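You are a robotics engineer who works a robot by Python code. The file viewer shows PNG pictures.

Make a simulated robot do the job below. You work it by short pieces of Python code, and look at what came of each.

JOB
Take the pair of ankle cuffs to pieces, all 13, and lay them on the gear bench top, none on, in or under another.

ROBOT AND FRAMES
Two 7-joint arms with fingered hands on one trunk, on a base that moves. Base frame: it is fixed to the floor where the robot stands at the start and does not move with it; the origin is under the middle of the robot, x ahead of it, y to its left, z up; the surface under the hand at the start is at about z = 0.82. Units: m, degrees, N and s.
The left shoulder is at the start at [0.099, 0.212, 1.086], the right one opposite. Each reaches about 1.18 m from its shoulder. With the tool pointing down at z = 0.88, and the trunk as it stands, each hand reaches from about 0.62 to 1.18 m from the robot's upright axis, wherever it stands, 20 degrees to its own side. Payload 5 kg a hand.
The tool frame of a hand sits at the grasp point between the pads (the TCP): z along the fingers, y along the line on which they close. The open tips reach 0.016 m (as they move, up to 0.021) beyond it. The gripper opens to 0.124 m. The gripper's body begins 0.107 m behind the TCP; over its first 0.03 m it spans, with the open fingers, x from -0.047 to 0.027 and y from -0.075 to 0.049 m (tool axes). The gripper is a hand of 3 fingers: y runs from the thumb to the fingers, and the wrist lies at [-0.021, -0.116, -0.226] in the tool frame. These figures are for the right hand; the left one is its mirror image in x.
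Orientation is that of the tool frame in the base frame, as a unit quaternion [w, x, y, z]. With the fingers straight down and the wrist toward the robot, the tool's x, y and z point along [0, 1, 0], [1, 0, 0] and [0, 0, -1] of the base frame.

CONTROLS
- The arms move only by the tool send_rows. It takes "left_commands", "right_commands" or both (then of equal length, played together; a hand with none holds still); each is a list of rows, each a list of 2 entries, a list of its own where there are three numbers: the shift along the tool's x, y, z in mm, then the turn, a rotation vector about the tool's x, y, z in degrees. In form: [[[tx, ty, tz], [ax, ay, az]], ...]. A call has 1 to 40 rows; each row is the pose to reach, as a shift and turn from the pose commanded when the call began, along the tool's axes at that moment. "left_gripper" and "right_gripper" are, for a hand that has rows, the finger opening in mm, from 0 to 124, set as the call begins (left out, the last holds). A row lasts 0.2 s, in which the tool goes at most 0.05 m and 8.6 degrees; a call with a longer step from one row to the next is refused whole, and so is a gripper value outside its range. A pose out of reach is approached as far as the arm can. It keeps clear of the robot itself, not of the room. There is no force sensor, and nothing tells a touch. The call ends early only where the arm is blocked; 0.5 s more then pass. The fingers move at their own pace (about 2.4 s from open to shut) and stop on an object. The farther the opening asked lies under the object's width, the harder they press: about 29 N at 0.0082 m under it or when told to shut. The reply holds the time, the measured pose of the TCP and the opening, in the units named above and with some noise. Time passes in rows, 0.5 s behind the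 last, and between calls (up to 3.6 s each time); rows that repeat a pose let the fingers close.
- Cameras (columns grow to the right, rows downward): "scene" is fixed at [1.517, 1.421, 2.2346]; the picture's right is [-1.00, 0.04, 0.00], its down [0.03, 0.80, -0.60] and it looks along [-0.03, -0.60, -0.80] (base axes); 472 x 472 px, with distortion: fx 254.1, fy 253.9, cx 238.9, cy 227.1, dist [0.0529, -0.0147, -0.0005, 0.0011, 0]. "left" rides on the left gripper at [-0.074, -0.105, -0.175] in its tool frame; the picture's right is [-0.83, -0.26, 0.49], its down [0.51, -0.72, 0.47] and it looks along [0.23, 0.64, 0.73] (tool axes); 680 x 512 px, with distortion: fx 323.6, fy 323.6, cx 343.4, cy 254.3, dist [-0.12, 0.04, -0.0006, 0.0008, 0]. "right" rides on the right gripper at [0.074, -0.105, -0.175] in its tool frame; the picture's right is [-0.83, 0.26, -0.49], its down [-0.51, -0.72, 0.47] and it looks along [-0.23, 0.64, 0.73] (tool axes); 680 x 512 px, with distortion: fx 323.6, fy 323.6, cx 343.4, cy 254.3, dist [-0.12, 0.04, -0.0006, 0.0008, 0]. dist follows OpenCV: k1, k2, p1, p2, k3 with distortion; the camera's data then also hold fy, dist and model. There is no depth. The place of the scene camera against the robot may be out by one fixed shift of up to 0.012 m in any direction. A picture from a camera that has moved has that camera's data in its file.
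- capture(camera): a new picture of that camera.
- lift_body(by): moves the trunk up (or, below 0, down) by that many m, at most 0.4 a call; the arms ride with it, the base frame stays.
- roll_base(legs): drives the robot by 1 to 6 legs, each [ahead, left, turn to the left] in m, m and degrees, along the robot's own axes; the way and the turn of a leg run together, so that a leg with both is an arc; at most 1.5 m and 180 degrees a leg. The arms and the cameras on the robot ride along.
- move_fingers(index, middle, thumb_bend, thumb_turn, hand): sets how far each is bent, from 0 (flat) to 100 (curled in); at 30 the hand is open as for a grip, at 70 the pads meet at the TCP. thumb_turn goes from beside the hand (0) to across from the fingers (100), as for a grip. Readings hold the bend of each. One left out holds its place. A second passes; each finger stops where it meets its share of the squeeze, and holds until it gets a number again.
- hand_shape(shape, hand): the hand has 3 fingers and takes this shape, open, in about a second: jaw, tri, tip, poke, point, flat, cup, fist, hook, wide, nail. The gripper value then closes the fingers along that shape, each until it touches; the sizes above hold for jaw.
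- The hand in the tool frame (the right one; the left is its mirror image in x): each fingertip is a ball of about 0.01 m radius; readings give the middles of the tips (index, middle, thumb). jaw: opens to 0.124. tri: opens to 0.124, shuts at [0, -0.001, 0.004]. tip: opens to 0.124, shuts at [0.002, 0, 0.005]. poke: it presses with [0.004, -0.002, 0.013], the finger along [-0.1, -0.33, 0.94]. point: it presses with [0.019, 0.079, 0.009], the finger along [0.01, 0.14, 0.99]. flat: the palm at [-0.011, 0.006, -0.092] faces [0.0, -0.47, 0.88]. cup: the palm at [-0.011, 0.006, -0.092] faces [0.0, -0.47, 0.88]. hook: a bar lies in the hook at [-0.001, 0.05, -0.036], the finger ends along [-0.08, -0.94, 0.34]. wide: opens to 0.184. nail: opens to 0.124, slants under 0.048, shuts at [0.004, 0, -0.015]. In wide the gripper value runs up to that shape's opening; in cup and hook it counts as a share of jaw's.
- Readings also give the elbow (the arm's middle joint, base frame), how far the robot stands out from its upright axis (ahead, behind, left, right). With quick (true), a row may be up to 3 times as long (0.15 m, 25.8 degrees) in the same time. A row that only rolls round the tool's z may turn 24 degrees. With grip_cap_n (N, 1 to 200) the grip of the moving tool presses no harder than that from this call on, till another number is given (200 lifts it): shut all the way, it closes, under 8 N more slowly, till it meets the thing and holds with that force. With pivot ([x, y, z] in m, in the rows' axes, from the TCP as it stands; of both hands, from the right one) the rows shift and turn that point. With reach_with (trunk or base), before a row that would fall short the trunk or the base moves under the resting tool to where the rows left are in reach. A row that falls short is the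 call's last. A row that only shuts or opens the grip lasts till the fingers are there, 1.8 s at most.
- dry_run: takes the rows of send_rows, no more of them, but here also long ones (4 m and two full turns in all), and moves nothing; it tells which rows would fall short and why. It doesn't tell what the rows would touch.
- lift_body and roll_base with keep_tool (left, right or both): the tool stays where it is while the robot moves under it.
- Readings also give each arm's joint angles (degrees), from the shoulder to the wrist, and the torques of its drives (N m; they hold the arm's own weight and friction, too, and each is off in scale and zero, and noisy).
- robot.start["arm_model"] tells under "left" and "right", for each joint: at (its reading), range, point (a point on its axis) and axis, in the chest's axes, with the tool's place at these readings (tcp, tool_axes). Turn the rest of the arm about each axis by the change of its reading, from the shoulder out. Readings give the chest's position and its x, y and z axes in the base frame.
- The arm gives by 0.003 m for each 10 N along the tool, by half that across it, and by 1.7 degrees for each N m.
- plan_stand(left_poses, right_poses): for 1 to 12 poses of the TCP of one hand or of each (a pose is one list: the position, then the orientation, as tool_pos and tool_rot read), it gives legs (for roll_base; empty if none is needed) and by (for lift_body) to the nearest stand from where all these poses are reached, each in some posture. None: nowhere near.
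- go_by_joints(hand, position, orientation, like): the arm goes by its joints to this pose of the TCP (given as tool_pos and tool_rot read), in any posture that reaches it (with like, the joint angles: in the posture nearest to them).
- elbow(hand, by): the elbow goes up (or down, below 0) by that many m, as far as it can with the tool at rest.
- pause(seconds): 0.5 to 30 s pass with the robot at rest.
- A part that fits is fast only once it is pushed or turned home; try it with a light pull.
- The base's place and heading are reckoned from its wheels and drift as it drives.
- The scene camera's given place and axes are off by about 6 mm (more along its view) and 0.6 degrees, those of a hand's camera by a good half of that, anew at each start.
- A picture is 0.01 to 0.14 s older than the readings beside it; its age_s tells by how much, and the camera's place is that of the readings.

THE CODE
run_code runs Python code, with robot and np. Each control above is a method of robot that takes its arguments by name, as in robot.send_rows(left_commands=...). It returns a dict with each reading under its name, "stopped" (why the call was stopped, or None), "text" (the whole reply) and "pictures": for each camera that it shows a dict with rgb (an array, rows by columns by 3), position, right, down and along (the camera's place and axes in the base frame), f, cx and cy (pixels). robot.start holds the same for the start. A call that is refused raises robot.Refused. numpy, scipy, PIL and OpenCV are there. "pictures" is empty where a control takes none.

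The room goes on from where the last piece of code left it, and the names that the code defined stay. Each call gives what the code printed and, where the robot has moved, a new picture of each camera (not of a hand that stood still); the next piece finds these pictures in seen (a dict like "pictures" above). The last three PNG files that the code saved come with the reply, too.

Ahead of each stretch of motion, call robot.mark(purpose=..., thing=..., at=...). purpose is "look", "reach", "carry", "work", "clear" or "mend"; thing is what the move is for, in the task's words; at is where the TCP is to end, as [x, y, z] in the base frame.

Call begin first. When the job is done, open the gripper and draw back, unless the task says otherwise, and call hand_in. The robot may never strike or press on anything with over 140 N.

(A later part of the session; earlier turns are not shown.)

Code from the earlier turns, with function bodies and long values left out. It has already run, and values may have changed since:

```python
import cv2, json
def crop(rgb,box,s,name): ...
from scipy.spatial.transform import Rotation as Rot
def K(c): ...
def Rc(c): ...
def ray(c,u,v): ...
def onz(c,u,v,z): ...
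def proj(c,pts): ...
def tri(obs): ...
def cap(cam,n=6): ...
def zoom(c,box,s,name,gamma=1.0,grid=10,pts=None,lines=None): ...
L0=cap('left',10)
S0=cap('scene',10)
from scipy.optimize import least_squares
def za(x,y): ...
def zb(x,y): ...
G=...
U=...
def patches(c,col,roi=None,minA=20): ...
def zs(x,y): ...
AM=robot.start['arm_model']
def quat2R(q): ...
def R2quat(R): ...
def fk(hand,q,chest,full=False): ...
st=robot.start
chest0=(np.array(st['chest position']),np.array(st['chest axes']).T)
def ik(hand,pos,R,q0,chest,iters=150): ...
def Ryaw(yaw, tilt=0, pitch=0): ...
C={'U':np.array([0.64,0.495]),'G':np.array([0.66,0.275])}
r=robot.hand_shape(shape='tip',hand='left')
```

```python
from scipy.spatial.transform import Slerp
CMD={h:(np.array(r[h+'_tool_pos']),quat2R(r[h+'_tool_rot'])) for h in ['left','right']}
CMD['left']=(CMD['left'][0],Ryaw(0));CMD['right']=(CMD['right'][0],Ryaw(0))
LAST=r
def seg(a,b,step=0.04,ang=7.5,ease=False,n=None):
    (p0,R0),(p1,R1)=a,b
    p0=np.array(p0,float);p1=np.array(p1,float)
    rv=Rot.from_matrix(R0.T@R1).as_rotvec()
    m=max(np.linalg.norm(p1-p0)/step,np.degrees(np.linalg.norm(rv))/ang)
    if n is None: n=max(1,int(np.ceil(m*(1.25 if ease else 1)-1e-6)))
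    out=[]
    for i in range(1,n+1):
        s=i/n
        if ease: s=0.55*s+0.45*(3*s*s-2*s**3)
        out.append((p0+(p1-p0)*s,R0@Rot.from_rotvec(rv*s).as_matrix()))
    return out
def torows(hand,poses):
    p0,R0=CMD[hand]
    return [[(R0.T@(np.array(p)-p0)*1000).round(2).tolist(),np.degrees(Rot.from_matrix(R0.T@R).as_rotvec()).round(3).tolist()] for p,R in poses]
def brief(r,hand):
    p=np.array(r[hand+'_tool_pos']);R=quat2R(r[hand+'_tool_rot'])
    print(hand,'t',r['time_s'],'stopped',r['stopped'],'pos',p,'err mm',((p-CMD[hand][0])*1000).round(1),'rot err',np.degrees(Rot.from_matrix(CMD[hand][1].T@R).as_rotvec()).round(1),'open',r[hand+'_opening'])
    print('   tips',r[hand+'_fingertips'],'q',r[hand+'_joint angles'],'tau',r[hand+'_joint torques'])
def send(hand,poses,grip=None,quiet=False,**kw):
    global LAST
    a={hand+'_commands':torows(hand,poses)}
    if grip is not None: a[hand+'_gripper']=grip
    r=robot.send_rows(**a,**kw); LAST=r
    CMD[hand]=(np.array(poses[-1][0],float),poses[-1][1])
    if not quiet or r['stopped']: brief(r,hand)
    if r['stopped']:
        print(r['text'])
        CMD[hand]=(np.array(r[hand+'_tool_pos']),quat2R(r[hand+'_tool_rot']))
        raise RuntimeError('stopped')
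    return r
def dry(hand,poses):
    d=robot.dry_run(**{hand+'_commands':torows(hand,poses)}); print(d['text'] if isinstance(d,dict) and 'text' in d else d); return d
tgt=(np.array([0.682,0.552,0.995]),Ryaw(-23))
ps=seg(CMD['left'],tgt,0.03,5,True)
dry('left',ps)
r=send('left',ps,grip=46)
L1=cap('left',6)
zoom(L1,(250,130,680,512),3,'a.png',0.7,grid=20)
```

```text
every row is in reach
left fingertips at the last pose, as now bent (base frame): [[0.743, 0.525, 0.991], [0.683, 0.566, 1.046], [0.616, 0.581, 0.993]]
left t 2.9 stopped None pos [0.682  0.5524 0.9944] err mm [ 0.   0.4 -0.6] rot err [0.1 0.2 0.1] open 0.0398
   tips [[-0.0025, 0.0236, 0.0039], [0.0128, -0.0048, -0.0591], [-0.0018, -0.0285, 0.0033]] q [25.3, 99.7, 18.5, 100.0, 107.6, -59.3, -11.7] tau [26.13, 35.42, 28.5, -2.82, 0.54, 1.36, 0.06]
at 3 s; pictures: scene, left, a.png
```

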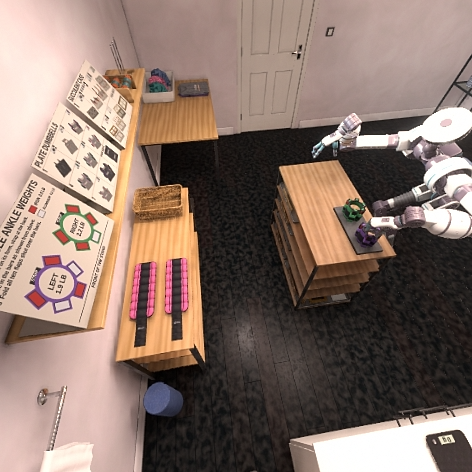

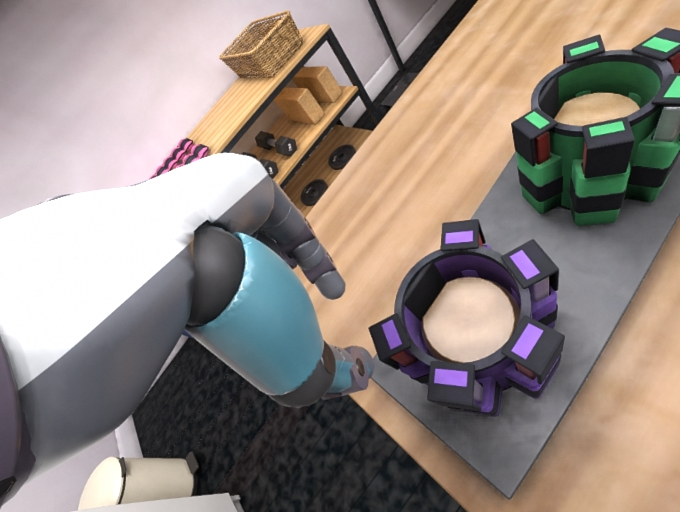

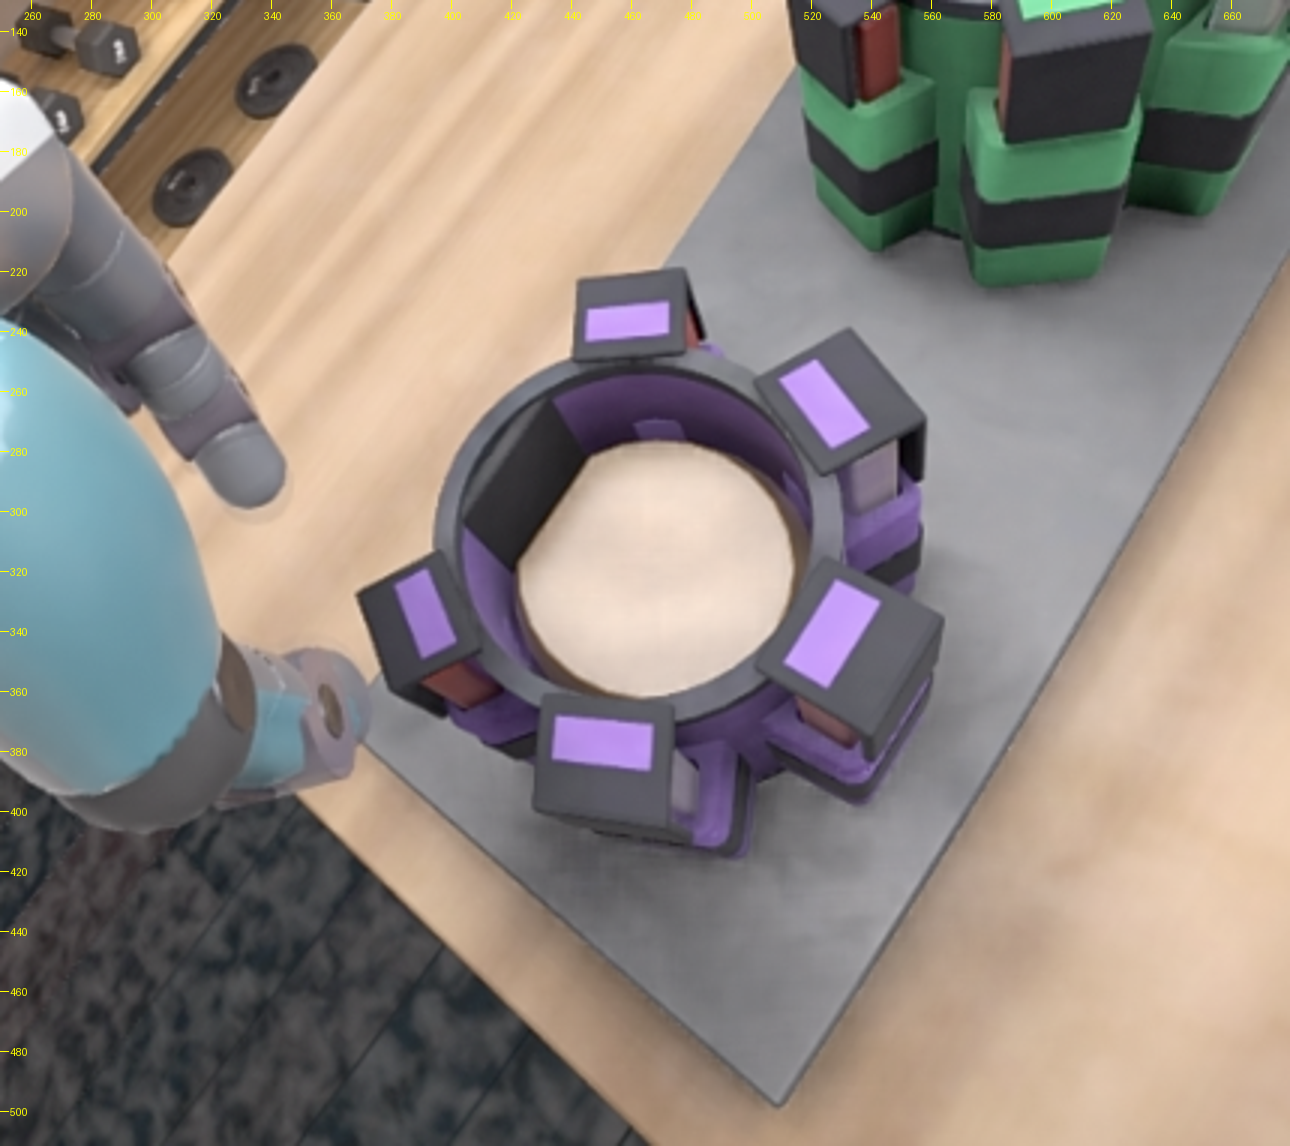

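```python
rr=robot.capture(camera='left'); print(rr['text'])
L1=cap('left',8)
def patch_sub(c,col,minA=40):
    rgb=c['rgb'].astype(float); r,g,b=rgb[...,0],rgb[...,1],rgb[...,2]
    if col=='G': m=(g>150)&(g-r>50)&(g-b>25)
    else: m=(b>150)&(b-g>60)&(r-g>20)
    n,lab,st_,ce=cv2.connectedComponentsWithStats(m.astype(np.uint8))
    return [(ce[i].round(2),int(st_[i,4])) for i in range(1,n) if st_[i,4]>=minA]
print(patch_sub(L1,'U'));print(patch_sub(L1,'G'))
print(patch_sub(L0,'U'));print(patch_sub(L0,'G'))
zoom(L1,(355,205,575,425),5.5,'a.png',0.55)
zoom(L1,(500,15,680,235),5.5,'b.png',0.55)
```

```text
taken
[(array([458.65, 236.76]), 300), (array([524.28, 264.19]), 429), (array([391.29, 333.96]), 292), (array([526.98, 340.6 ]), 570), (array([450.67, 377.08]), 481)]
[(array([660.6,  44. ]), 309), (array([583.69,  48.37]), 186), (array([673.83,  88.52]), 203), (array([536.62, 119.6 ]), 209), (array([606.42, 128.32]), 314)]
[(array([436.95, 254.12]), 119), (array([461.81, 285.44]), 153), (array([376.08, 296.59]), 104), (array([440.62, 326.75]), 154), (array([395.22, 330.36]), 129)]
[(array([588.19, 145.98]), 125), (array([629.01, 168.3 ]), 164), (array([524.66, 191.77]), 116), (array([614.25, 207.35]), 181), (array([558.59, 218.05]), 155)]
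at 3 s; pictures: a.png, b.png
```

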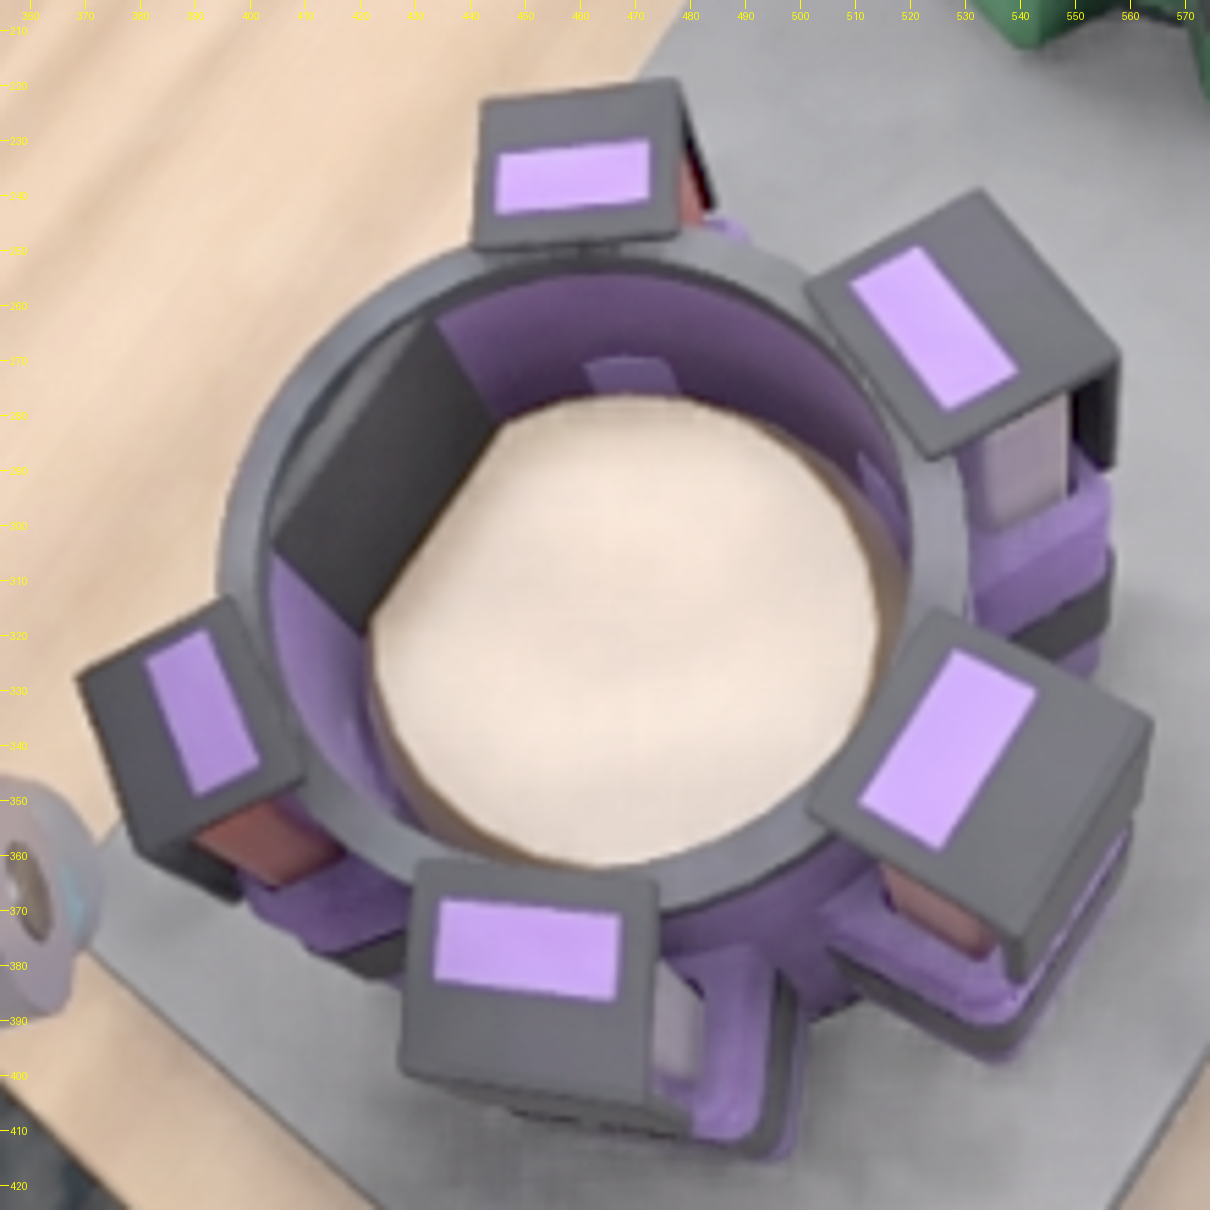

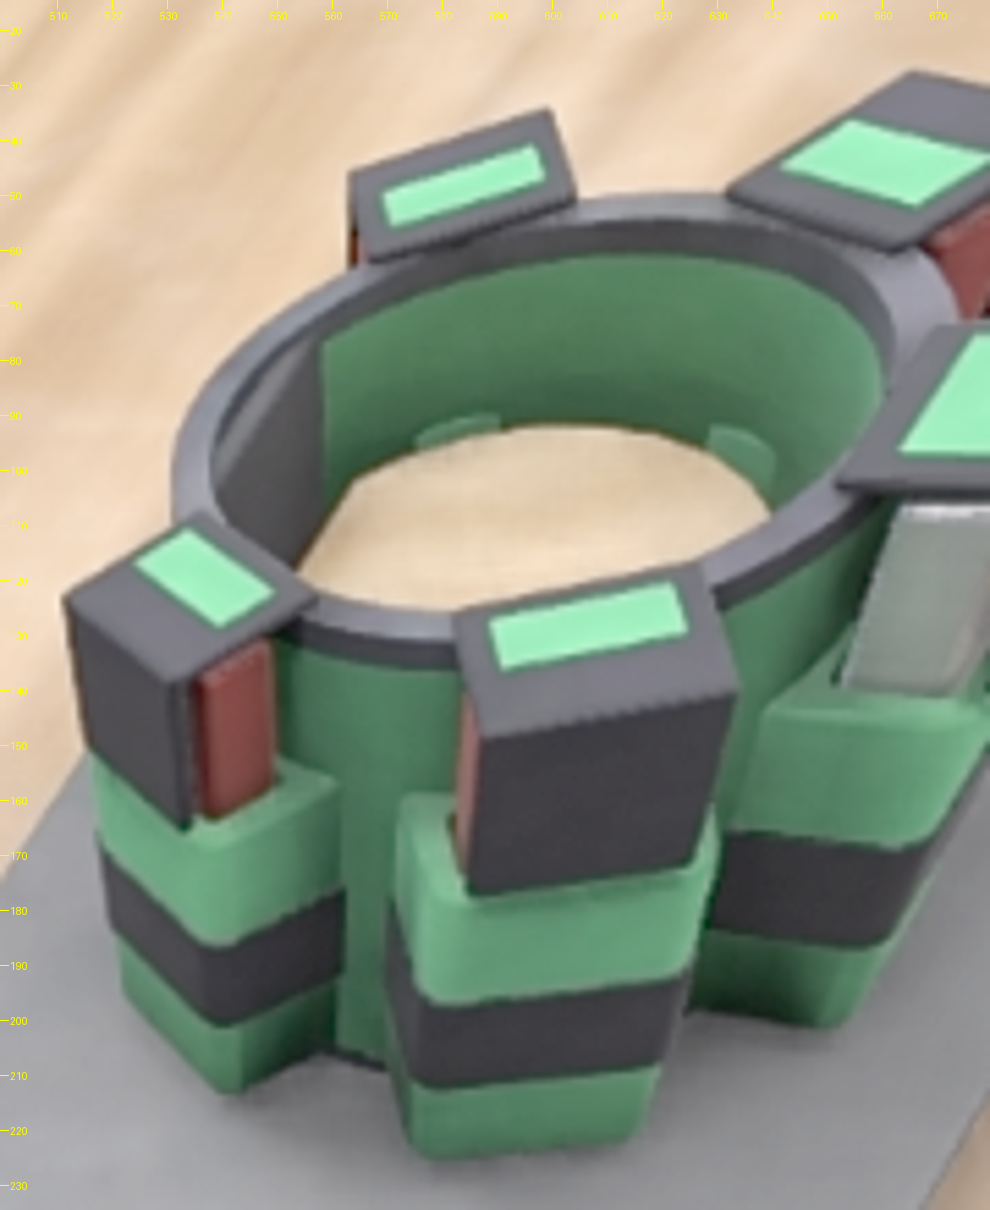

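```python
def z1(x,y): return (355+x/5.5-.5,205+y/5.5-.5)
def z2(x,y): return (500+x/5.5-.5,15+y/5.5-.5)
U1=[[(229,595),(305,778),(137,854),(76,677)],[(419,857),(658,873),(648,1097),(398,1072)],[(807,801),(936,607),(1157,722),(1020,937)],[(930,456),(803,287),(980,187),(1122,353)],[(680,234),(470,249),(481,100),(677,77)]]
G1=[[(200,513),(316,597),(172,678),(63,598)],[(452,611),(700,562),(740,690),(483,737)],[(838,481),None,None,None],[(895,246),(724,189),(912,69),None],[(577,196),(371,259),(348,172),(549,108)]]
PU0=[(376.08,296.59),(395.22,330.36),(440.62,326.75),(461.81,285.44),(436.95,254.12)]
PG0=[(524.66,191.77),(558.59,218.05),(614.25,207.35),(629.01,168.3),(588.19,145.98)]
PU1=[(391.29,333.96),(450.67,377.08),(526.98,340.6),(524.28,264.19),(458.65,236.76)]
PG1=[(536.62,119.6),(606.42,128.32),None,None,(583.69,48.37)]
for a,b in zip(PU0+PG0,PU1+PG1):
    if b: print(tri([(L0,*a),(L1,*b)]))
def adj(c,e):
    # e: 3 shift (camera axes), 3 rot (camera axes)
    d=dict(c);R=Rc(c); d['position']=np.array(c['position'])+R.T@e[:3]
    R2=(R.T@Rot.from_rotvec(e[3:6]).as_matrix()).T
    d['right'],d['down'],d['along']=R2; return d
def loc(cu,k,rho,tau,z):
    a=np.radians(cu[2]+60*(k+1)); return np.array([cu[0]+rho*np.cos(a)-tau*np.sin(a),cu[1]+rho*np.sin(a)+tau*np.cos(a),z])
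def res(x):
    cuU,cuG=x[0:3],x[3:6];z,r0,r1,w,rp=x[6:11];e=x[11:17];out=[]
    for c,cu,F,zz,PP in [(L0,cuU,U,zb,PU0),(L0,cuG,G,za,PG0),(L1,cuU,U1,z1,PU1),(L1,cuG,G1,z2,PG1)]:
        c=adj(c,e)
        for k in range(5):
            for j,(rho,tau) in enumerate([(r0,-w),(r0,w),(r1,w),(r1,-w)]):
                if F[k][j]: out+=list((proj(c,loc(cu,k,rho,tau,z))[0]-zz(*F[k][j]))/0.5)
            if PP[k]: out+=list((proj(c,loc(cu,k,rp,0,z+0.0003))[0]-PP[k])/0.25)
    return np.r_[out,e[:3]/0.003,e[3:]/np.radians(0.35)]
x0=np.r_[0.64,0.495,7,0.66,0.275,7,0.935,0.044,0.07,0.0145,0.053,np.zeros(6)]
s=least_squares(res,x0,x_scale=np.r_[[.001,.001,1]*2,[.001]*11]);print(s.x,np.sqrt(np.mean(s.fun**2)));print(np.sqrt(np.diag(np.linalg.inv(s.jac.T@s.jac))))
print(s.fun.round(1))
```

```text
(array([0.6678, 0.5382, 0.9591]), [array([-0. , -0.2]), array([0.2, 0.3])])
(array([0.6182, 0.5327, 0.9572]), [array([ 0. , -0.2]), array([0.1, 0.3])])
(array([0.5983, 0.4862, 0.9558]), [array([ 0. , -0.1]), array([0. , 0.1])])
(array([0.628 , 0.4454, 0.9569]), [array([-0., -0.]), array([0. , 0.1])])
(array([0.6785, 0.4508, 0.9574]), [array([-0. , -0.1]), array([0.1, 0.1])])
(array([0.6917, 0.3285, 0.9575]), [array([-0. , -0.1]), array([0.1, 0.1])])
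(array([0.6413, 0.3226, 0.9569]), [array([-0. , -0.1]), array([0.1, 0.1])])
(array([0.7012, 0.2411, 0.9578]), [array([-0. , -0.1]), array([0.1, 0.1])])
[ 0.6481  0.4895  6.2027  0.6709  0.2792  6.2314  0.9553  0.0417  0.0659
  0.0136  0.0509  0.0013 -0.0018  0.0003 -0.0034  0.0037  0.0009] 0.956849405128628
[0.0012 0.0007 0.3074 0.0005 0.0007 0.3085 0.003  0.0001 0.0001 0.0001
 0.0001 0.002  0.0016 0.0024 0.0029 0.0028 0.004 ]
[-0.8 -1.7 -1.6 -1.  -0.3  0.4 -0.7 -0.2  1.  -0.6  0.8 -1.2 -0.3  0.6
 -1.5  0.6 -0.7 -0.2  0.1 -0.1 -0.4  0.4 -1.3 -1.5 -0.2 -2.6 -0.5 -1.6
 -0.4  0.7  0.5  0.5  0.1  0.8 -0.1 -0.3  1.  -1.5  0.6  0.4 -1.1  1.4
 -0.9 -0.4  0.  -0.4  0.3 -0.6  0.2  0.6  1.3 -1.3 -0.1 -1.4 -1.6 -0.2
  0.2 -1.   0.3  0.9  1.3 -0.4  1.4 -1.2  0.4  0.2  0.3  0.3 -0.8  1.4
 -0.7 -0.3 -0.8  0.4  0.5 -0.7  0.4 -0.5  0.   1.3  0.5  0.6  0.4 -1.1
  0.8 -0.5  0.3  0.9 -0.4  1.   1.  -0.3  0.9 -1.1 -0.1  0.4 -0.1  0.2
 -0.1  1.6  0.3 -0.2  0.2 -1.   0.9  0.9  0.1 -0.7  1.2  0.4  0.7  0.6
 -0.6  2.  -1.2  2.8  0.7 -0.8 -0.2 -0.  -0.5  2.2 -0.6 -0.9 -1.  -2.
 -0.  -0.3  0.9 -0.2 -0.4 -0.2  0.2 -1.   0.2 -0.3  0.  -0.2  0.  -0.3
 -1.5 -1.   0.9 -0.7  0.6  0.1  0.2  0.3  0.7  1.6  0.5 -1.4  1.5 -2.1
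 -0.6  1.3 -0.3 -1.2 -0.3  2.   1.3 -1.  -1.  -1.8 -0.2 -0.8  0.6 -1.
 -1.7  2.4 -0.3 -2.   1.5 -1.8  0.3 -1.4 -0.8 -0.2  0.1 -1.2 -0.4 -1.2
  0.4 -0.2 -0.1 -0.7 -1.5  3.1  0.4 -0.6  0.1 -0.6  0.6  0.1]
at 3 s; pictures: none, as the robot has not moved
```

```python
X=s.x.copy(); EL=X[11:17].copy(); CU={'U':X[0:3].copy(),'G':X[3:6].copy()}; ZT=X[6]
A0=adj(L0,EL);A1=adj(L1,EL)
def tol(cu,k,p):
    a=np.radians(cu[2]+60*(k+1));d=p[:2]-cu[:2]
    return np.array([d@[np.cos(a),np.sin(a)],d@[-np.sin(a),np.cos(a)],p[2]])
def ontau(c,uv,cu,k,tau):
    a=np.radians(cu[2]+60*(k+1));n=np.array([-np.sin(a),np.cos(a),0]);d=ray(c,*uv);o=c['position']
    p=o+d*((np.r_[cu[:2],0]@n+tau-o@n)/(d@n)); return tol(cu,k,p)
def onrho(c,uv,cu,k,rho):
    a=np.radians(cu[2]+60*(k+1));n=np.array([np.cos(a),np.sin(a),0]);d=ray(c,*uv);o=c['position']
    p=o+d*((np.r_[cu[:2],0]@n+rho-o@n)/(d@n)); return tol(cu,k,p)
print('plate corner',tri([(A0,340+270/3.5-.5,110+1055/3.5-.5),(A1,250+779/3-.5,130+1105/3-.5)]))
print('pocket bottom',tri([(A0,*za(467,1061)),(A1,*z2(634,1145))]))
print('lip bottom G120',onrho(A1,z2(468,896),CU['G'],1,0.0659),onrho(A1,z2(693,866),CU['G'],1,0.0659))
print('lip bottom U240',ontau(A1,z1(1115,467),CU['U'],3,-0.0136))
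for nm,p0,p1 in [('G60 bar bot outer',(145,664),(205,818)),('G60 bar bot inner',(218,657),(275,790)),('G60 lip',(118,668),(185,830))]:
    t=tri([(A0,*za(*p0)),(A1,*z2(*p1))]);print(nm,tol(CU['G'],0,t[0]),t[1])
for tau in [-0.009,-0.010,-0.011]:
    print(tau,[ontau(A0,za(*p),CU['G'],2,tau) for p in [(720,648),(785,690),(693,757),(760,803)]])
    print(tau,[ontau(A1,z1(*p),CU['U'],3,tau) for p in [(988,533),(1068,493)]])
zoom(L0,(395,380,470,500),8,'a.png',0.7)
zoom(L1,(400,400,560,512),6,'b.png',0.7)
```

```text
plate corner (array([0.5547, 0.5745, 0.8354]), [array([-0.4,  0.5]), array([ 0.2, -1.1])])
pocket bottom (array([0.6208, 0.3208, 0.8451]), [array([0.1, 0.5]), array([-0.4, -0.6])])
lip bottom G120 [ 0.0659 -0.0137  0.922 ] [0.0659 0.0135 0.9213]
lip bottom U240 [ 0.0657 -0.0136  0.9213]
G60 bar bot outer [0.0606 0.0111 0.9189] [array([-0.1, -0.2]), array([0.2, 0.2])]
G60 bar bot inner [0.0487 0.0117 0.917 ] [array([-0., -0.]), array([0., 0.])]
G60 lip [0.065  0.0123 0.9207] [array([-0. , -0.1]), array([0.1, 0.1])]
-0.009 [array([ 0.0474, -0.009 ,  0.9445]), array([ 0.0585, -0.009 ,  0.9454]), array([ 0.0469, -0.009 ,  0.9128]), array([ 0.0593, -0.009 ,  0.914 ])]
-0.009 [array([ 0.0502, -0.009 ,  0.9075]), array([ 0.0622, -0.009 ,  0.9069])]
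-0.01 [array([ 0.0481, -0.01  ,  0.9463]), array([ 0.0591, -0.01  ,  0.9472]), array([ 0.0476, -0.01  ,  0.9148]), array([ 0.06 , -0.01 ,  0.916])]
-0.01 [array([ 0.0497, -0.01  ,  0.9105]), array([ 0.0615, -0.01  ,  0.9099])]
-0.011 [array([ 0.0489, -0.011 ,  0.9482]), array([ 0.0598, -0.011 ,  0.9491]), array([ 0.0484, -0.011 ,  0.9169]), array([ 0.0606, -0.011 ,  0.918 ])]
-0.011 [array([ 0.0492, -0.011 ,  0.9135]), array([ 0.0609, -0.011 ,  0.9129])]
at 3 s; pictures: a.png, b.png
```

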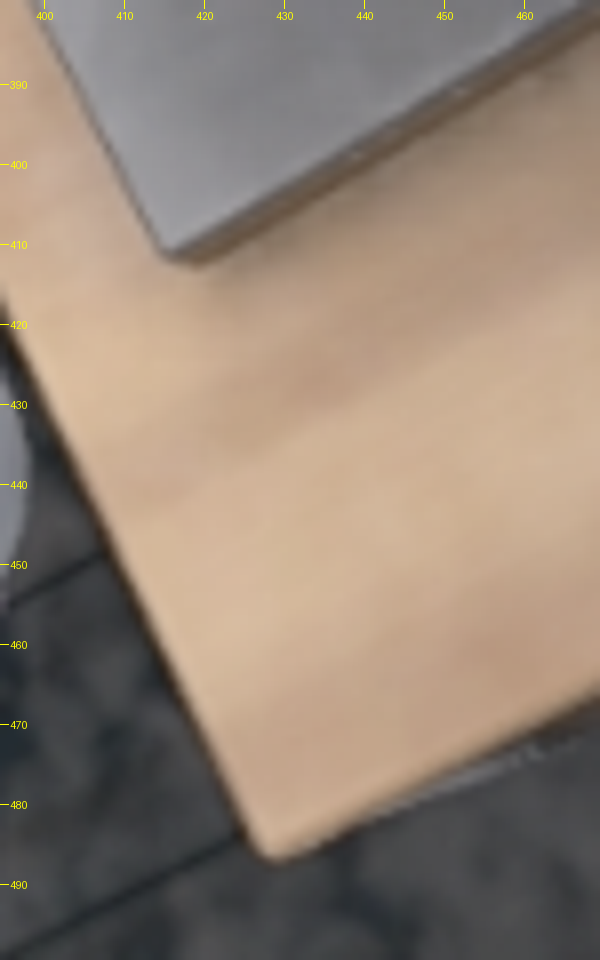

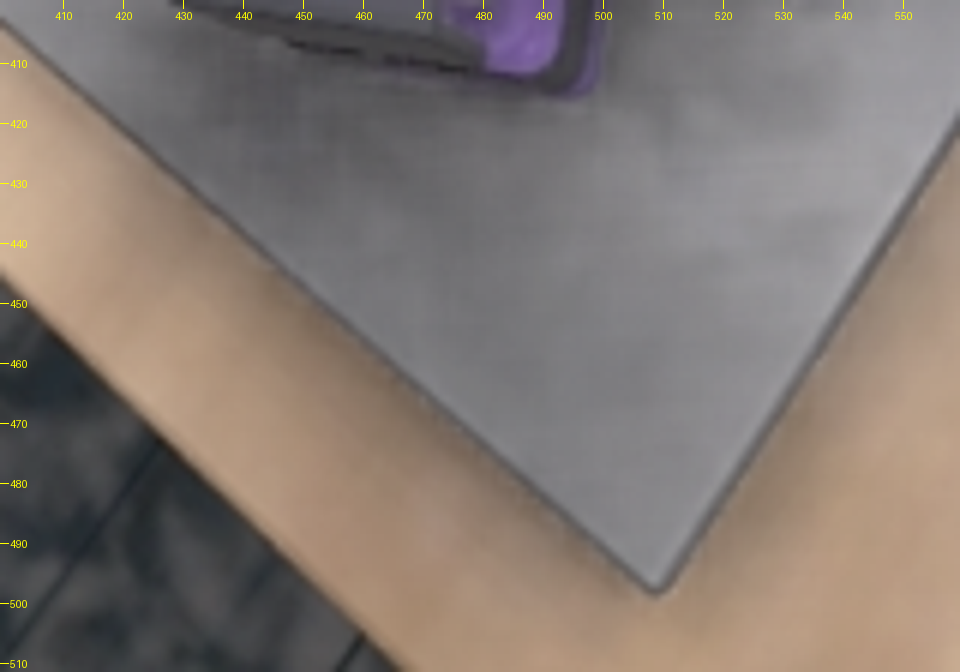

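```python
OFF={'left':np.array([-0.002,-0.001,0.004]),'right':np.array([0.002,-0.001,0.004])}
def wrap(a): return (a+180)%360-180
def phi(cu,k): return CU[cu][2]+60*(k+1)
def ppose(hand,cu,k,rho,z,side,tilt=0,tau=0):
    # side -1: tool y = outward-90 ; +1: outward+90. tilt>0: the hand leans outward from the cuff
    R=Ryaw(phi(cu,k)+90*side,tilt*side)
    return (loc(CU[cu],k,rho,tau,z)-R@OFF[hand],R)
print(ppose('left','U',0,0.065,0.943,-1,20)[1][:,2],phi('U',0))
a=ppose('left','U',0,0.065,0.975,-1);b=ppose('left','U',0,0.065,0.943,-1)
ps=seg(CMD['left'],a,0.01)+seg(a,b,0.01,ease=True)
robot.mark(purpose='reach',thing='back-left flap of the purple ankle cuff',at=b[0].tolist())
r=send('left',ps)
L2=cap('left',6);A2=adj(L2,EL)
def tipsW(r,hand):
    return np.array(r[hand+'_tool_pos'])+np.array(r[hand+'_fingertips'])@quat2R(r[hand+'_tool_rot']).T
def flap_lines(cu,k,th=0,zt=None):
    zt=ZT if zt is None else zt
    t=np.radians(th);H=np.array([0.0425,zt-0.0012])
    def P_(a,b,tau):
        q=H+a*np.array([np.cos(t),np.sin(t)])+b*np.array([np.sin(t),-np.cos(t)]);return loc(CU[cu],k,q[0],tau,q[1])
    w=0.0136
    return [[P_(-0.0008,-0.0012,-w),P_(-0.0008,-0.0012,w),P_(0.0234,-0.0012,w),P_(0.0234,-0.0012,-w),P_(-0.0008,-0.0012,-w)],[P_(0.0234,-0.0012,w),P_(0.0234,0.033,w),P_(0.0234,0.033,-w),P_(0.0234,-0.0012,-w)]]
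ls=[proj(A2,l) for k in range(5) for l in flap_lines('U',k)]
zoom(L2,(270,190,570,460),4.5,'a.png',0.6,pts=proj(A2,tipsW(r,'left')),lines=ls)
print([tol(CU['U'],0,p) for p in tipsW(r,'left')])
```

```text
[-0.138  -0.3129 -0.9397] 66.20270984473179
left t 4.7 stopped None pos [0.6766 0.5505 0.9473] err mm [0.5 0.1 0.3] rot err [-0.1  0.2 -0.4] open 0.0453
   tips [[-0.0008, 0.0327, 0.0051], [0.0132, -0.004, -0.0565], [0.0004, -0.0326, 0.0044]] q [25.9, 95.2, 16.3, 102.5, 102.9, -58.2, -11.3] tau [24.35, 34.43, 30.1, -2.28, 0.7, 1.32, 0.1]
[array([ 0.0668, -0.0342,  0.9423]), array([0.0803, 0.0028, 1.0038]), array([0.0675, 0.0311, 0.9428])]
at 5 s; pictures: scene, left, a.png
```

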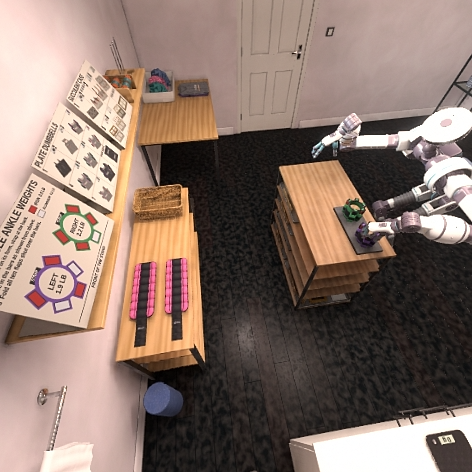

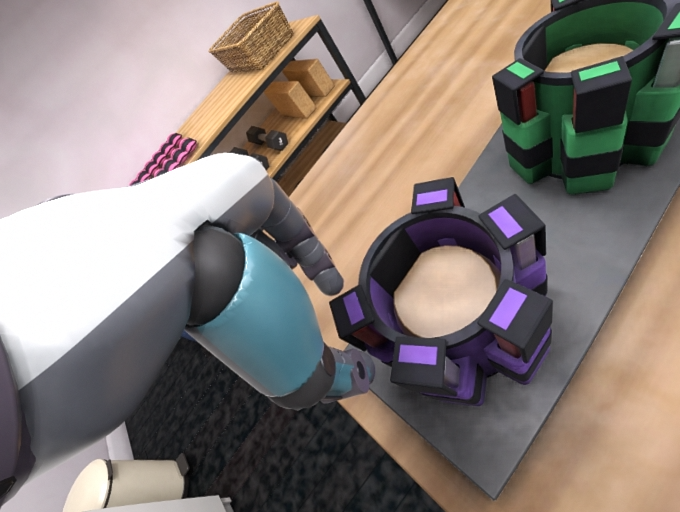

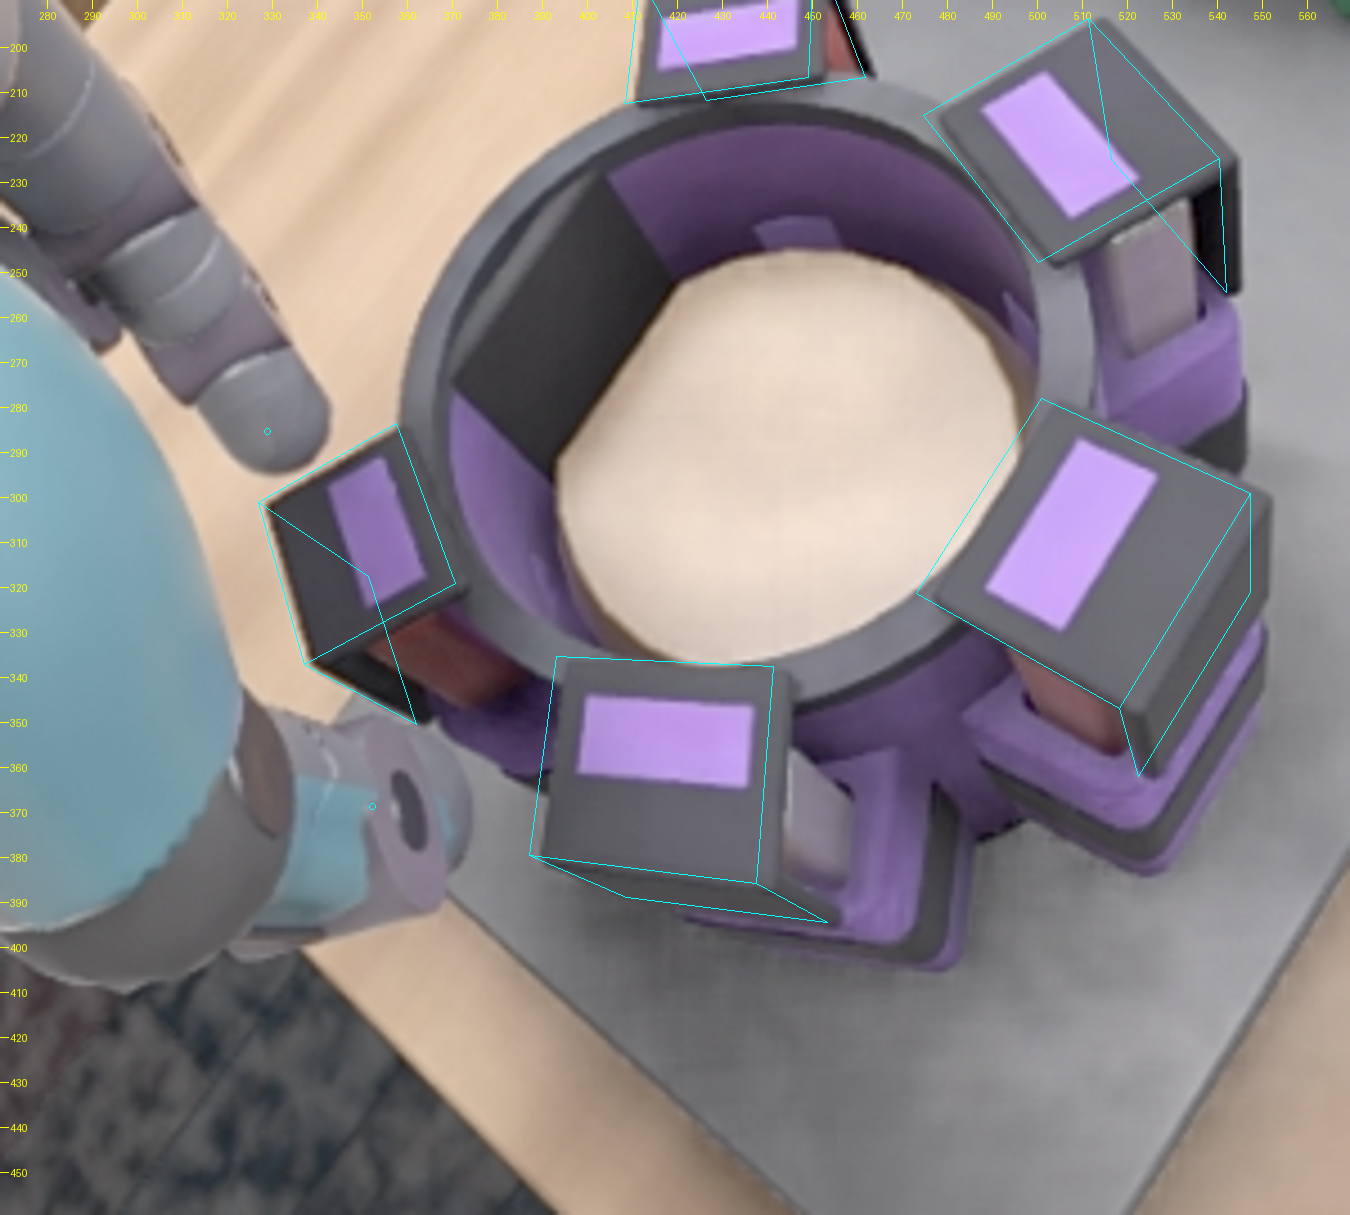

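```python
ps_=[robot.capture(camera='left') for i in range(4)]
print(ps_[0].keys())
for p in ps_: print(p['pictures']['left']['position'],p['pictures']['left']['along'],p['pictures']['left']['right'])
for c in [r['pictures']['left'] if 'left' in r['pictures'] else seen['left'],L2]: print(c['position'],c['along'],c['right'])
Rn=quat2R(r['left_tool_rot']);print(Rn.T@(L2['position']-r['left_tool_pos']),Rc(L2)@Rn)
print(patch_sub(L2,'U'));print(patch_sub(L2,'G'))
zoom(L2,(300,250,390,410),8,'a.png',0.6,pts=proj(A2,tipsW(r,'left')))
```

```text
dict_keys(['stopped', 'text', 'taken', 'pictures'])
[0.5493 0.5248 1.1217] [ 0.6823 -0.0419 -0.7299] [-0.5702 -0.6552 -0.4955]
[0.5493 0.5248 1.1217] [ 0.6823 -0.0419 -0.7299] [-0.5702 -0.6552 -0.4955]
[0.5493 0.5248 1.1217] [ 0.6823 -0.0419 -0.7299] [-0.5702 -0.6552 -0.4955]
[0.5493 0.5248 1.1217] [ 0.6823 -0.0419 -0.7299] [-0.5702 -0.6552 -0.4955]
[0.5493 0.5248 1.1217] [ 0.6823 -0.0419 -0.7299] [-0.5702 -0.6552 -0.4955]
[0.5493 0.5248 1.1217] [ 0.6823 -0.0419 -0.7299] [-0.5702 -0.6552 -0.4955]
[-0.0736 -0.1062 -0.1749] [[-0.8295 -0.264   0.4921]
 [ 0.5088 -0.7206  0.4711]
 [ 0.2303  0.6412  0.732 ]]
[(array([431.39, 196.93]), 338), (array([505.03, 221.68]), 538), (array([507.59, 308.11]), 779), (array([417.85, 354.08]), 638)]
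[(array([675.32,  22.33]), 102), (array([599.01,  70.38]), 366), (array([519.96,  69.65]), 230)]
at 5 s; pictures: a.png
```

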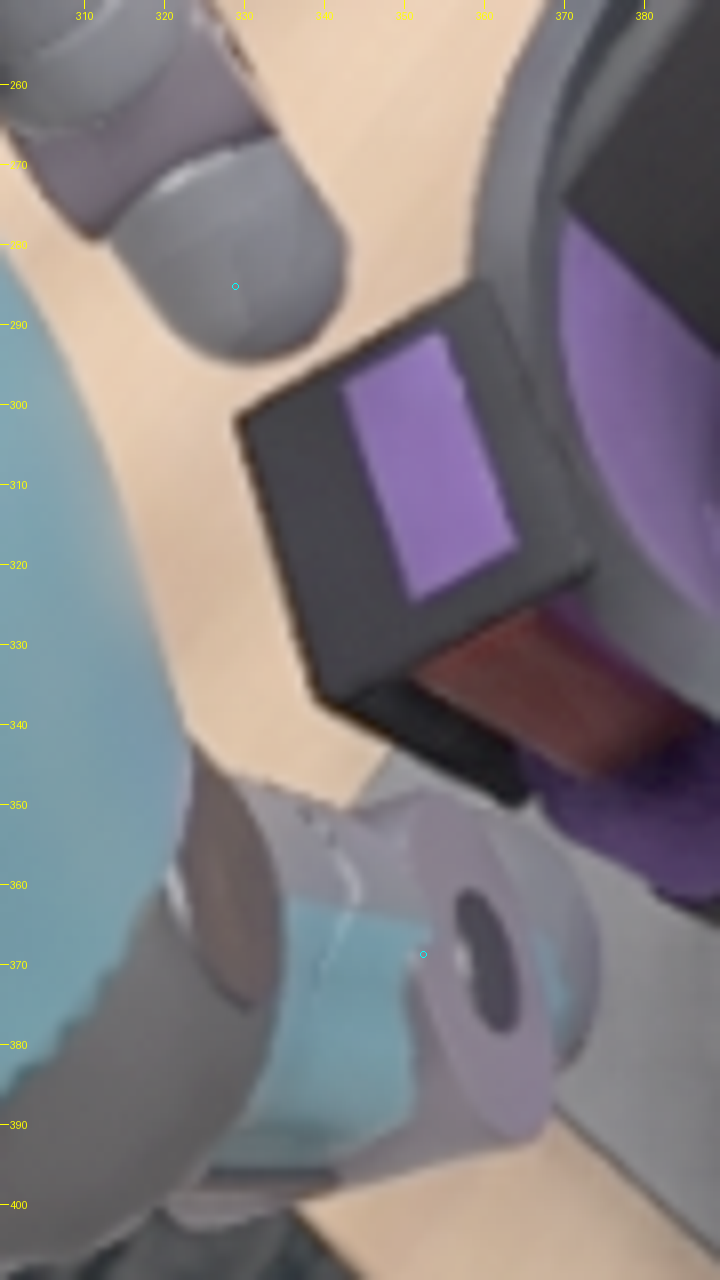

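```python
def z3(x,y): return (270+x/4.5-.5,190+y/4.5-.5)
U2=[[(402,424),(466,588),(311,660),(264,507)],[(565,660),(790,670),(775,886),(541,858)],[(934,597),(1060,400),(1273,497),(1143,712)],[(1056,263),(939,116),(1105,18),(1240,160)],[(824,79),(636,103),None,None]]
PU2=[(353.3,307.8),(417.85,354.08),(507.59,308.11),(505.03,221.68),(431.39,196.93)]
PG2=[(519.96,69.65),(599.01,70.38),None,None,None]
NO=[[None]*4]*5
tip2=tipsW(r,'left')[0]
views=[(L0,[('U',U,zb,PU0),('G',G,za,PG0)]),(L1,[('U',U1,z1,PU1),('G',G1,z2,PG1)]),(L2,[('U',U2,z3,PU2),('G',NO,None,PG2)])]
def res(x):
    cus={'U':x[0:3],'G':x[3:6]};z,r0,r1,w,rp=x[6:11];e=x[11:17];out=[];pri=[]
    for i,(c0,obs) in enumerate(views):
        ev=x[17+6*i:23+6*i];c=adj(adj(c0,e),ev);pri+=list(ev[:3]/0.0007)+list(ev[3:]/np.radians(0.15))
        for cu,F,zz,PP in obs:
          cu=cus[cu]
          for k in range(5):
            for j,(rho,tau) in enumerate([(r0,-w),(r0,w),(r1,w),(r1,-w)]):
                if F[k][j]: out+=list((proj(c,loc(cu,k,rho,tau,z))[0]-zz(*F[k][j]))/0.6)
            if PP[k]: out+=list((proj(c,loc(cu,k,rp,0,z+0.0003))[0]-PP[k])/0.25)
    out+=list((proj(adj(L2,e),tip2)[0]-[330.3,282.3])/1.0)
    return np.r_[out,pri,e[:3]/0.003,e[3:]/np.radians(0.35)]
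s=least_squares(res,np.r_[X,np.zeros(18)],x_scale=np.r_[[.001,.001,1]*2,[.001]*29]);print(s.x,np.sqrt(np.mean(s.fun**2)));print(np.sqrt(np.diag(np.linalg.inv(s.jac.T@s.jac)))[:17]);print(s.fun[-26:].round(1))
print(proj(L2,tipsW(r,'left')),proj(adj(L2,s.x[11:17]),tipsW(r,'left')))
```

```text
[ 0.6458  0.4914  6.2395  0.6686  0.2819  6.2946  0.9563  0.0415  0.0656
  0.0135  0.0507 -0.0001 -0.0004  0.0001 -0.0063  0.0054  0.0008 -0.0001
 -0.0001  0.0001  0.0008 -0.0008  0.0009  0.0002  0.0002 -0.0006 -0.0004
  0.0031 -0.0018 -0.0001 -0.0002  0.0005 -0.0015 -0.0012  0.001 ] 0.80143527081846
[0.0018 0.0009 0.3185 0.002  0.0014 0.3209 0.0024 0.0002 0.0004 0.0001
 0.0003 0.001  0.0011 0.0025 0.0031 0.0031 0.0042]
[-0.   0.  -0.1 -0.1  0.1  0.3 -0.3  0.4  0.3  0.3 -0.9 -0.1  1.2 -0.7
 -0.2 -0.2  0.7 -0.6 -0.5  0.4 -0.  -0.1  0.  -1.   0.9  0.1]
[[331.8715 283.8371]
 [267.6474 303.163 ]
 [355.5355 366.881 ]] [[330.2537 282.3304]
 [266.0492 301.9487]
 [354.0136 365.3106]]
at 5 s; pictures: none, as the robot has not moved
```

```python
X=s.x[:17].copy(); EL=X[11:17].copy(); CU={'U':X[0:3].copy(),'G':X[3:6].copy()}; ZT=X[6]
OFF={'left':np.array([-0.001,0,0.0045]),'right':np.array([0.001,0,0.0045])}
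b=ppose('left','U',0,0.0645,0.944,-1)
robot.mark(purpose='reach',thing='back-left flap of the purple ankle cuff',at=b[0].tolist())
r=send('left',[b]*3,grip=0,grip_cap_n=10)
print([tol(CU['U'],0,p) for p in tipsW(r,'left')])
L3=cap('left',3);A3=adj(L3,EL)
ls=[proj(A3,l) for k in range(5) for l in flap_lines('U',k)]
zoom(L3,(270,220,470,420),6,'a.png',0.6,pts=proj(A3,tipsW(r,'left')),lines=ls)
```

```text
left t 5.7 stopped None pos [0.6717 0.5517 0.9487] err mm [-0.5  0.4  0.2] rot err [-0.1  0.2 -0.3] open 0.025
   tips [[-0.0018, 0.0239, 0.0046], [0.013, -0.0044, -0.0565], [-0.0003, -0.022, 0.0036]] q [27.1, 94.0, 16.3, 102.8, 101.9, -59.6, -11.0] tau [22.89, 34.75, 29.83, -2.05, 0.71, 0.95, -0.1]
[array([ 0.064 , -0.0233,  0.9441]), array([0.0784, 0.0052, 1.0052]), array([0.0652, 0.0226, 0.9451])]
at 6 s; pictures: scene, left, a.png
```

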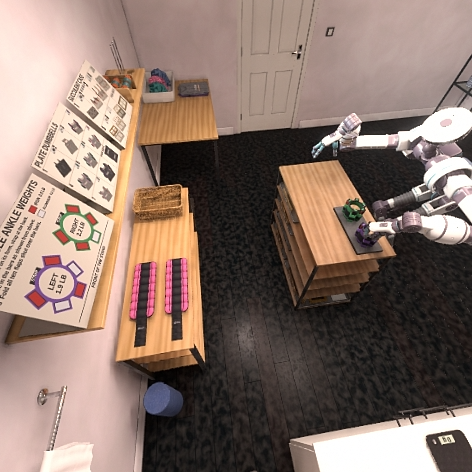

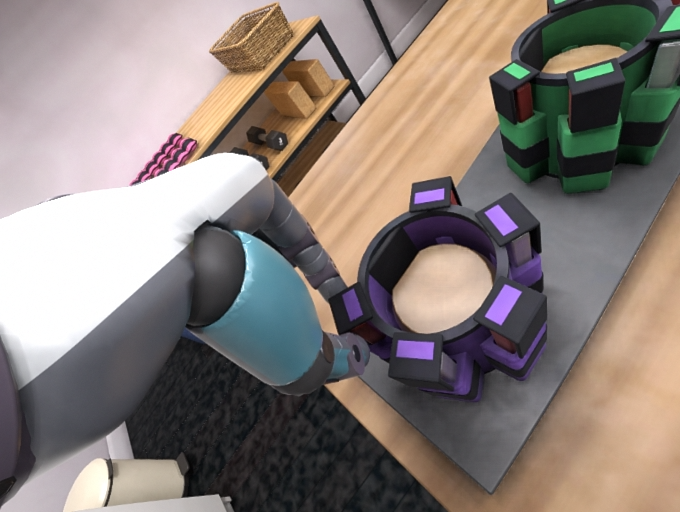

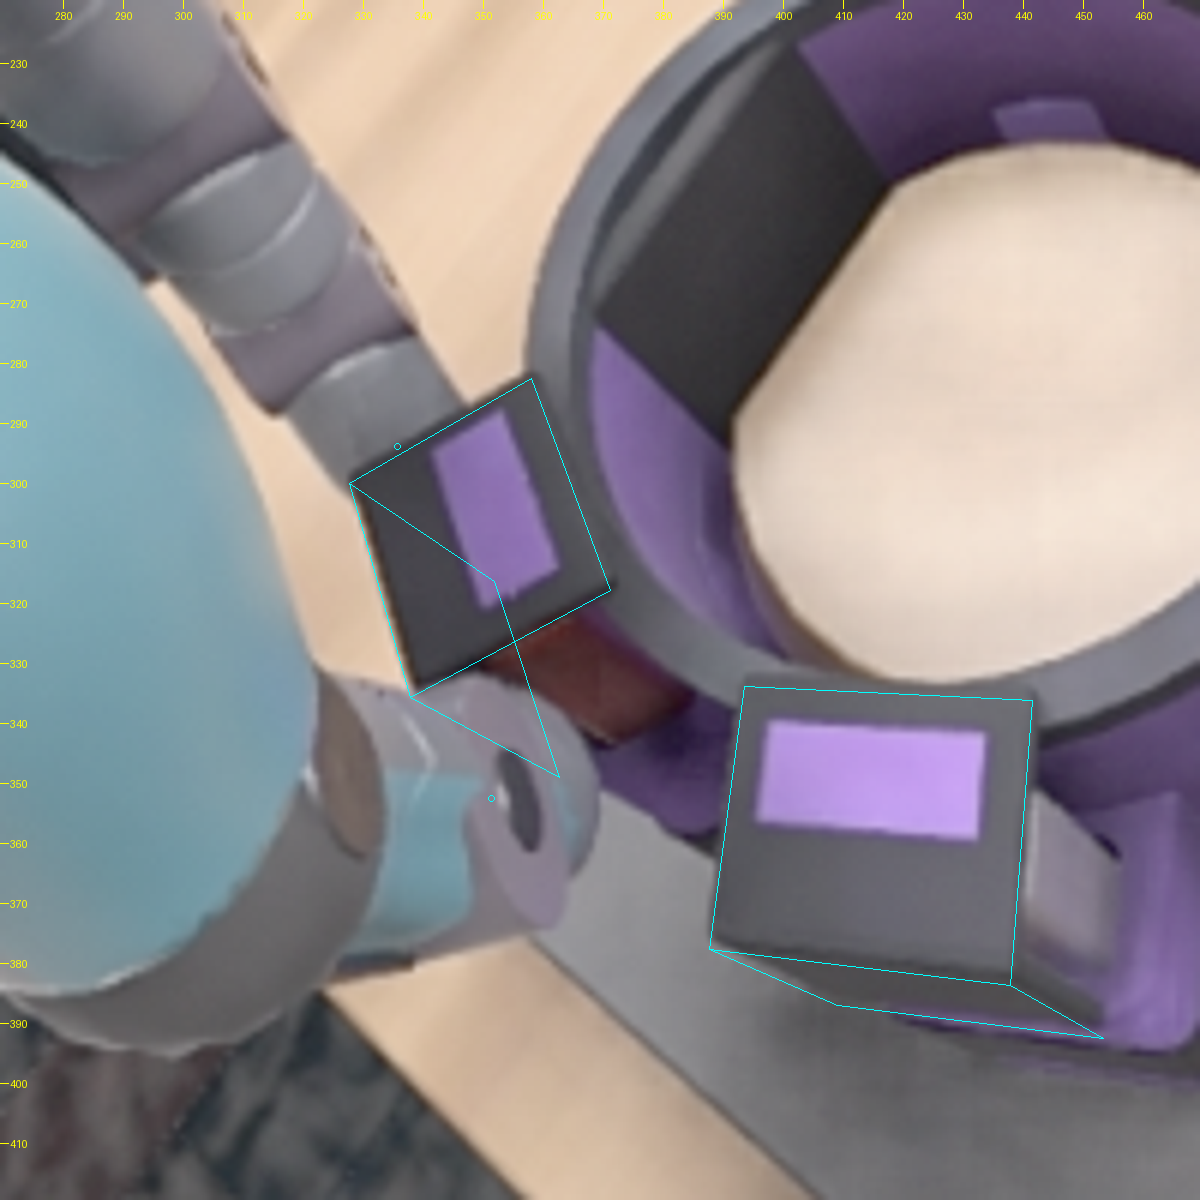

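```python
def arcpt(th,a=0.0225,b=0.011,H=(0.042,0.955)):
    t=np.radians(th);return np.array(H)+a*np.array([np.cos(t),np.sin(t)])+b*np.array([np.sin(t),-np.cos(t)])
ps=[ppose('left','U',0,*arcpt(t),-1) for t in [6,14,24,36,48,60,70]]
robot.mark(purpose='work',thing='back-left flap of the purple ankle cuff',at=ps[-1][0].tolist())
r=send('left',ps)
def show(hand,r,cu,ths,box=None,s=4.5,name='a.png',n=3,extra=None):
    c=cap(hand,n);A=adj(c,EL if hand=='left' else ER)
    ls=[proj(A,l) for k in range(5) if ths[k] is not None for l in flap_lines(cu,k,ths[k])]
    if extra: ls+=[proj(A,l) for l in extra]
    if box is None: box=(270,190,570,460) if hand=='left' else (110,190,410,460)
    zoom(c,box,s,name,0.6,pts=proj(A,tipsW(r,hand)),lines=ls)
    return c
print([tol(CU['U'],0,p) for p in tipsW(r,'left')])
L4=show('left',r,'U',[70,0,0,0,0])
```

```text
left t 7.7 stopped None pos [0.6706 0.5474 0.9779] err mm [0.2 0.2 1. ] rot err [-0.1  0.2 -0.3] open 0.0148
   tips [[-0.0025, 0.0173, 0.0042], [0.0122, -0.005, -0.0579], [-0.0006, -0.0175, 0.0031]] q [28.3, 95.4, 17.3, 102.7, 103.4, -61.4, -10.3] tau [23.73, 36.65, 28.68, -2.62, 0.75, 1.24, 0.0]
[array([ 0.0589, -0.0174,  0.9737]), array([0.0733, 0.0051, 1.0358]), array([0.0606, 0.0174, 0.9748])]
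at 8 s; pictures: scene, left, a.png
```

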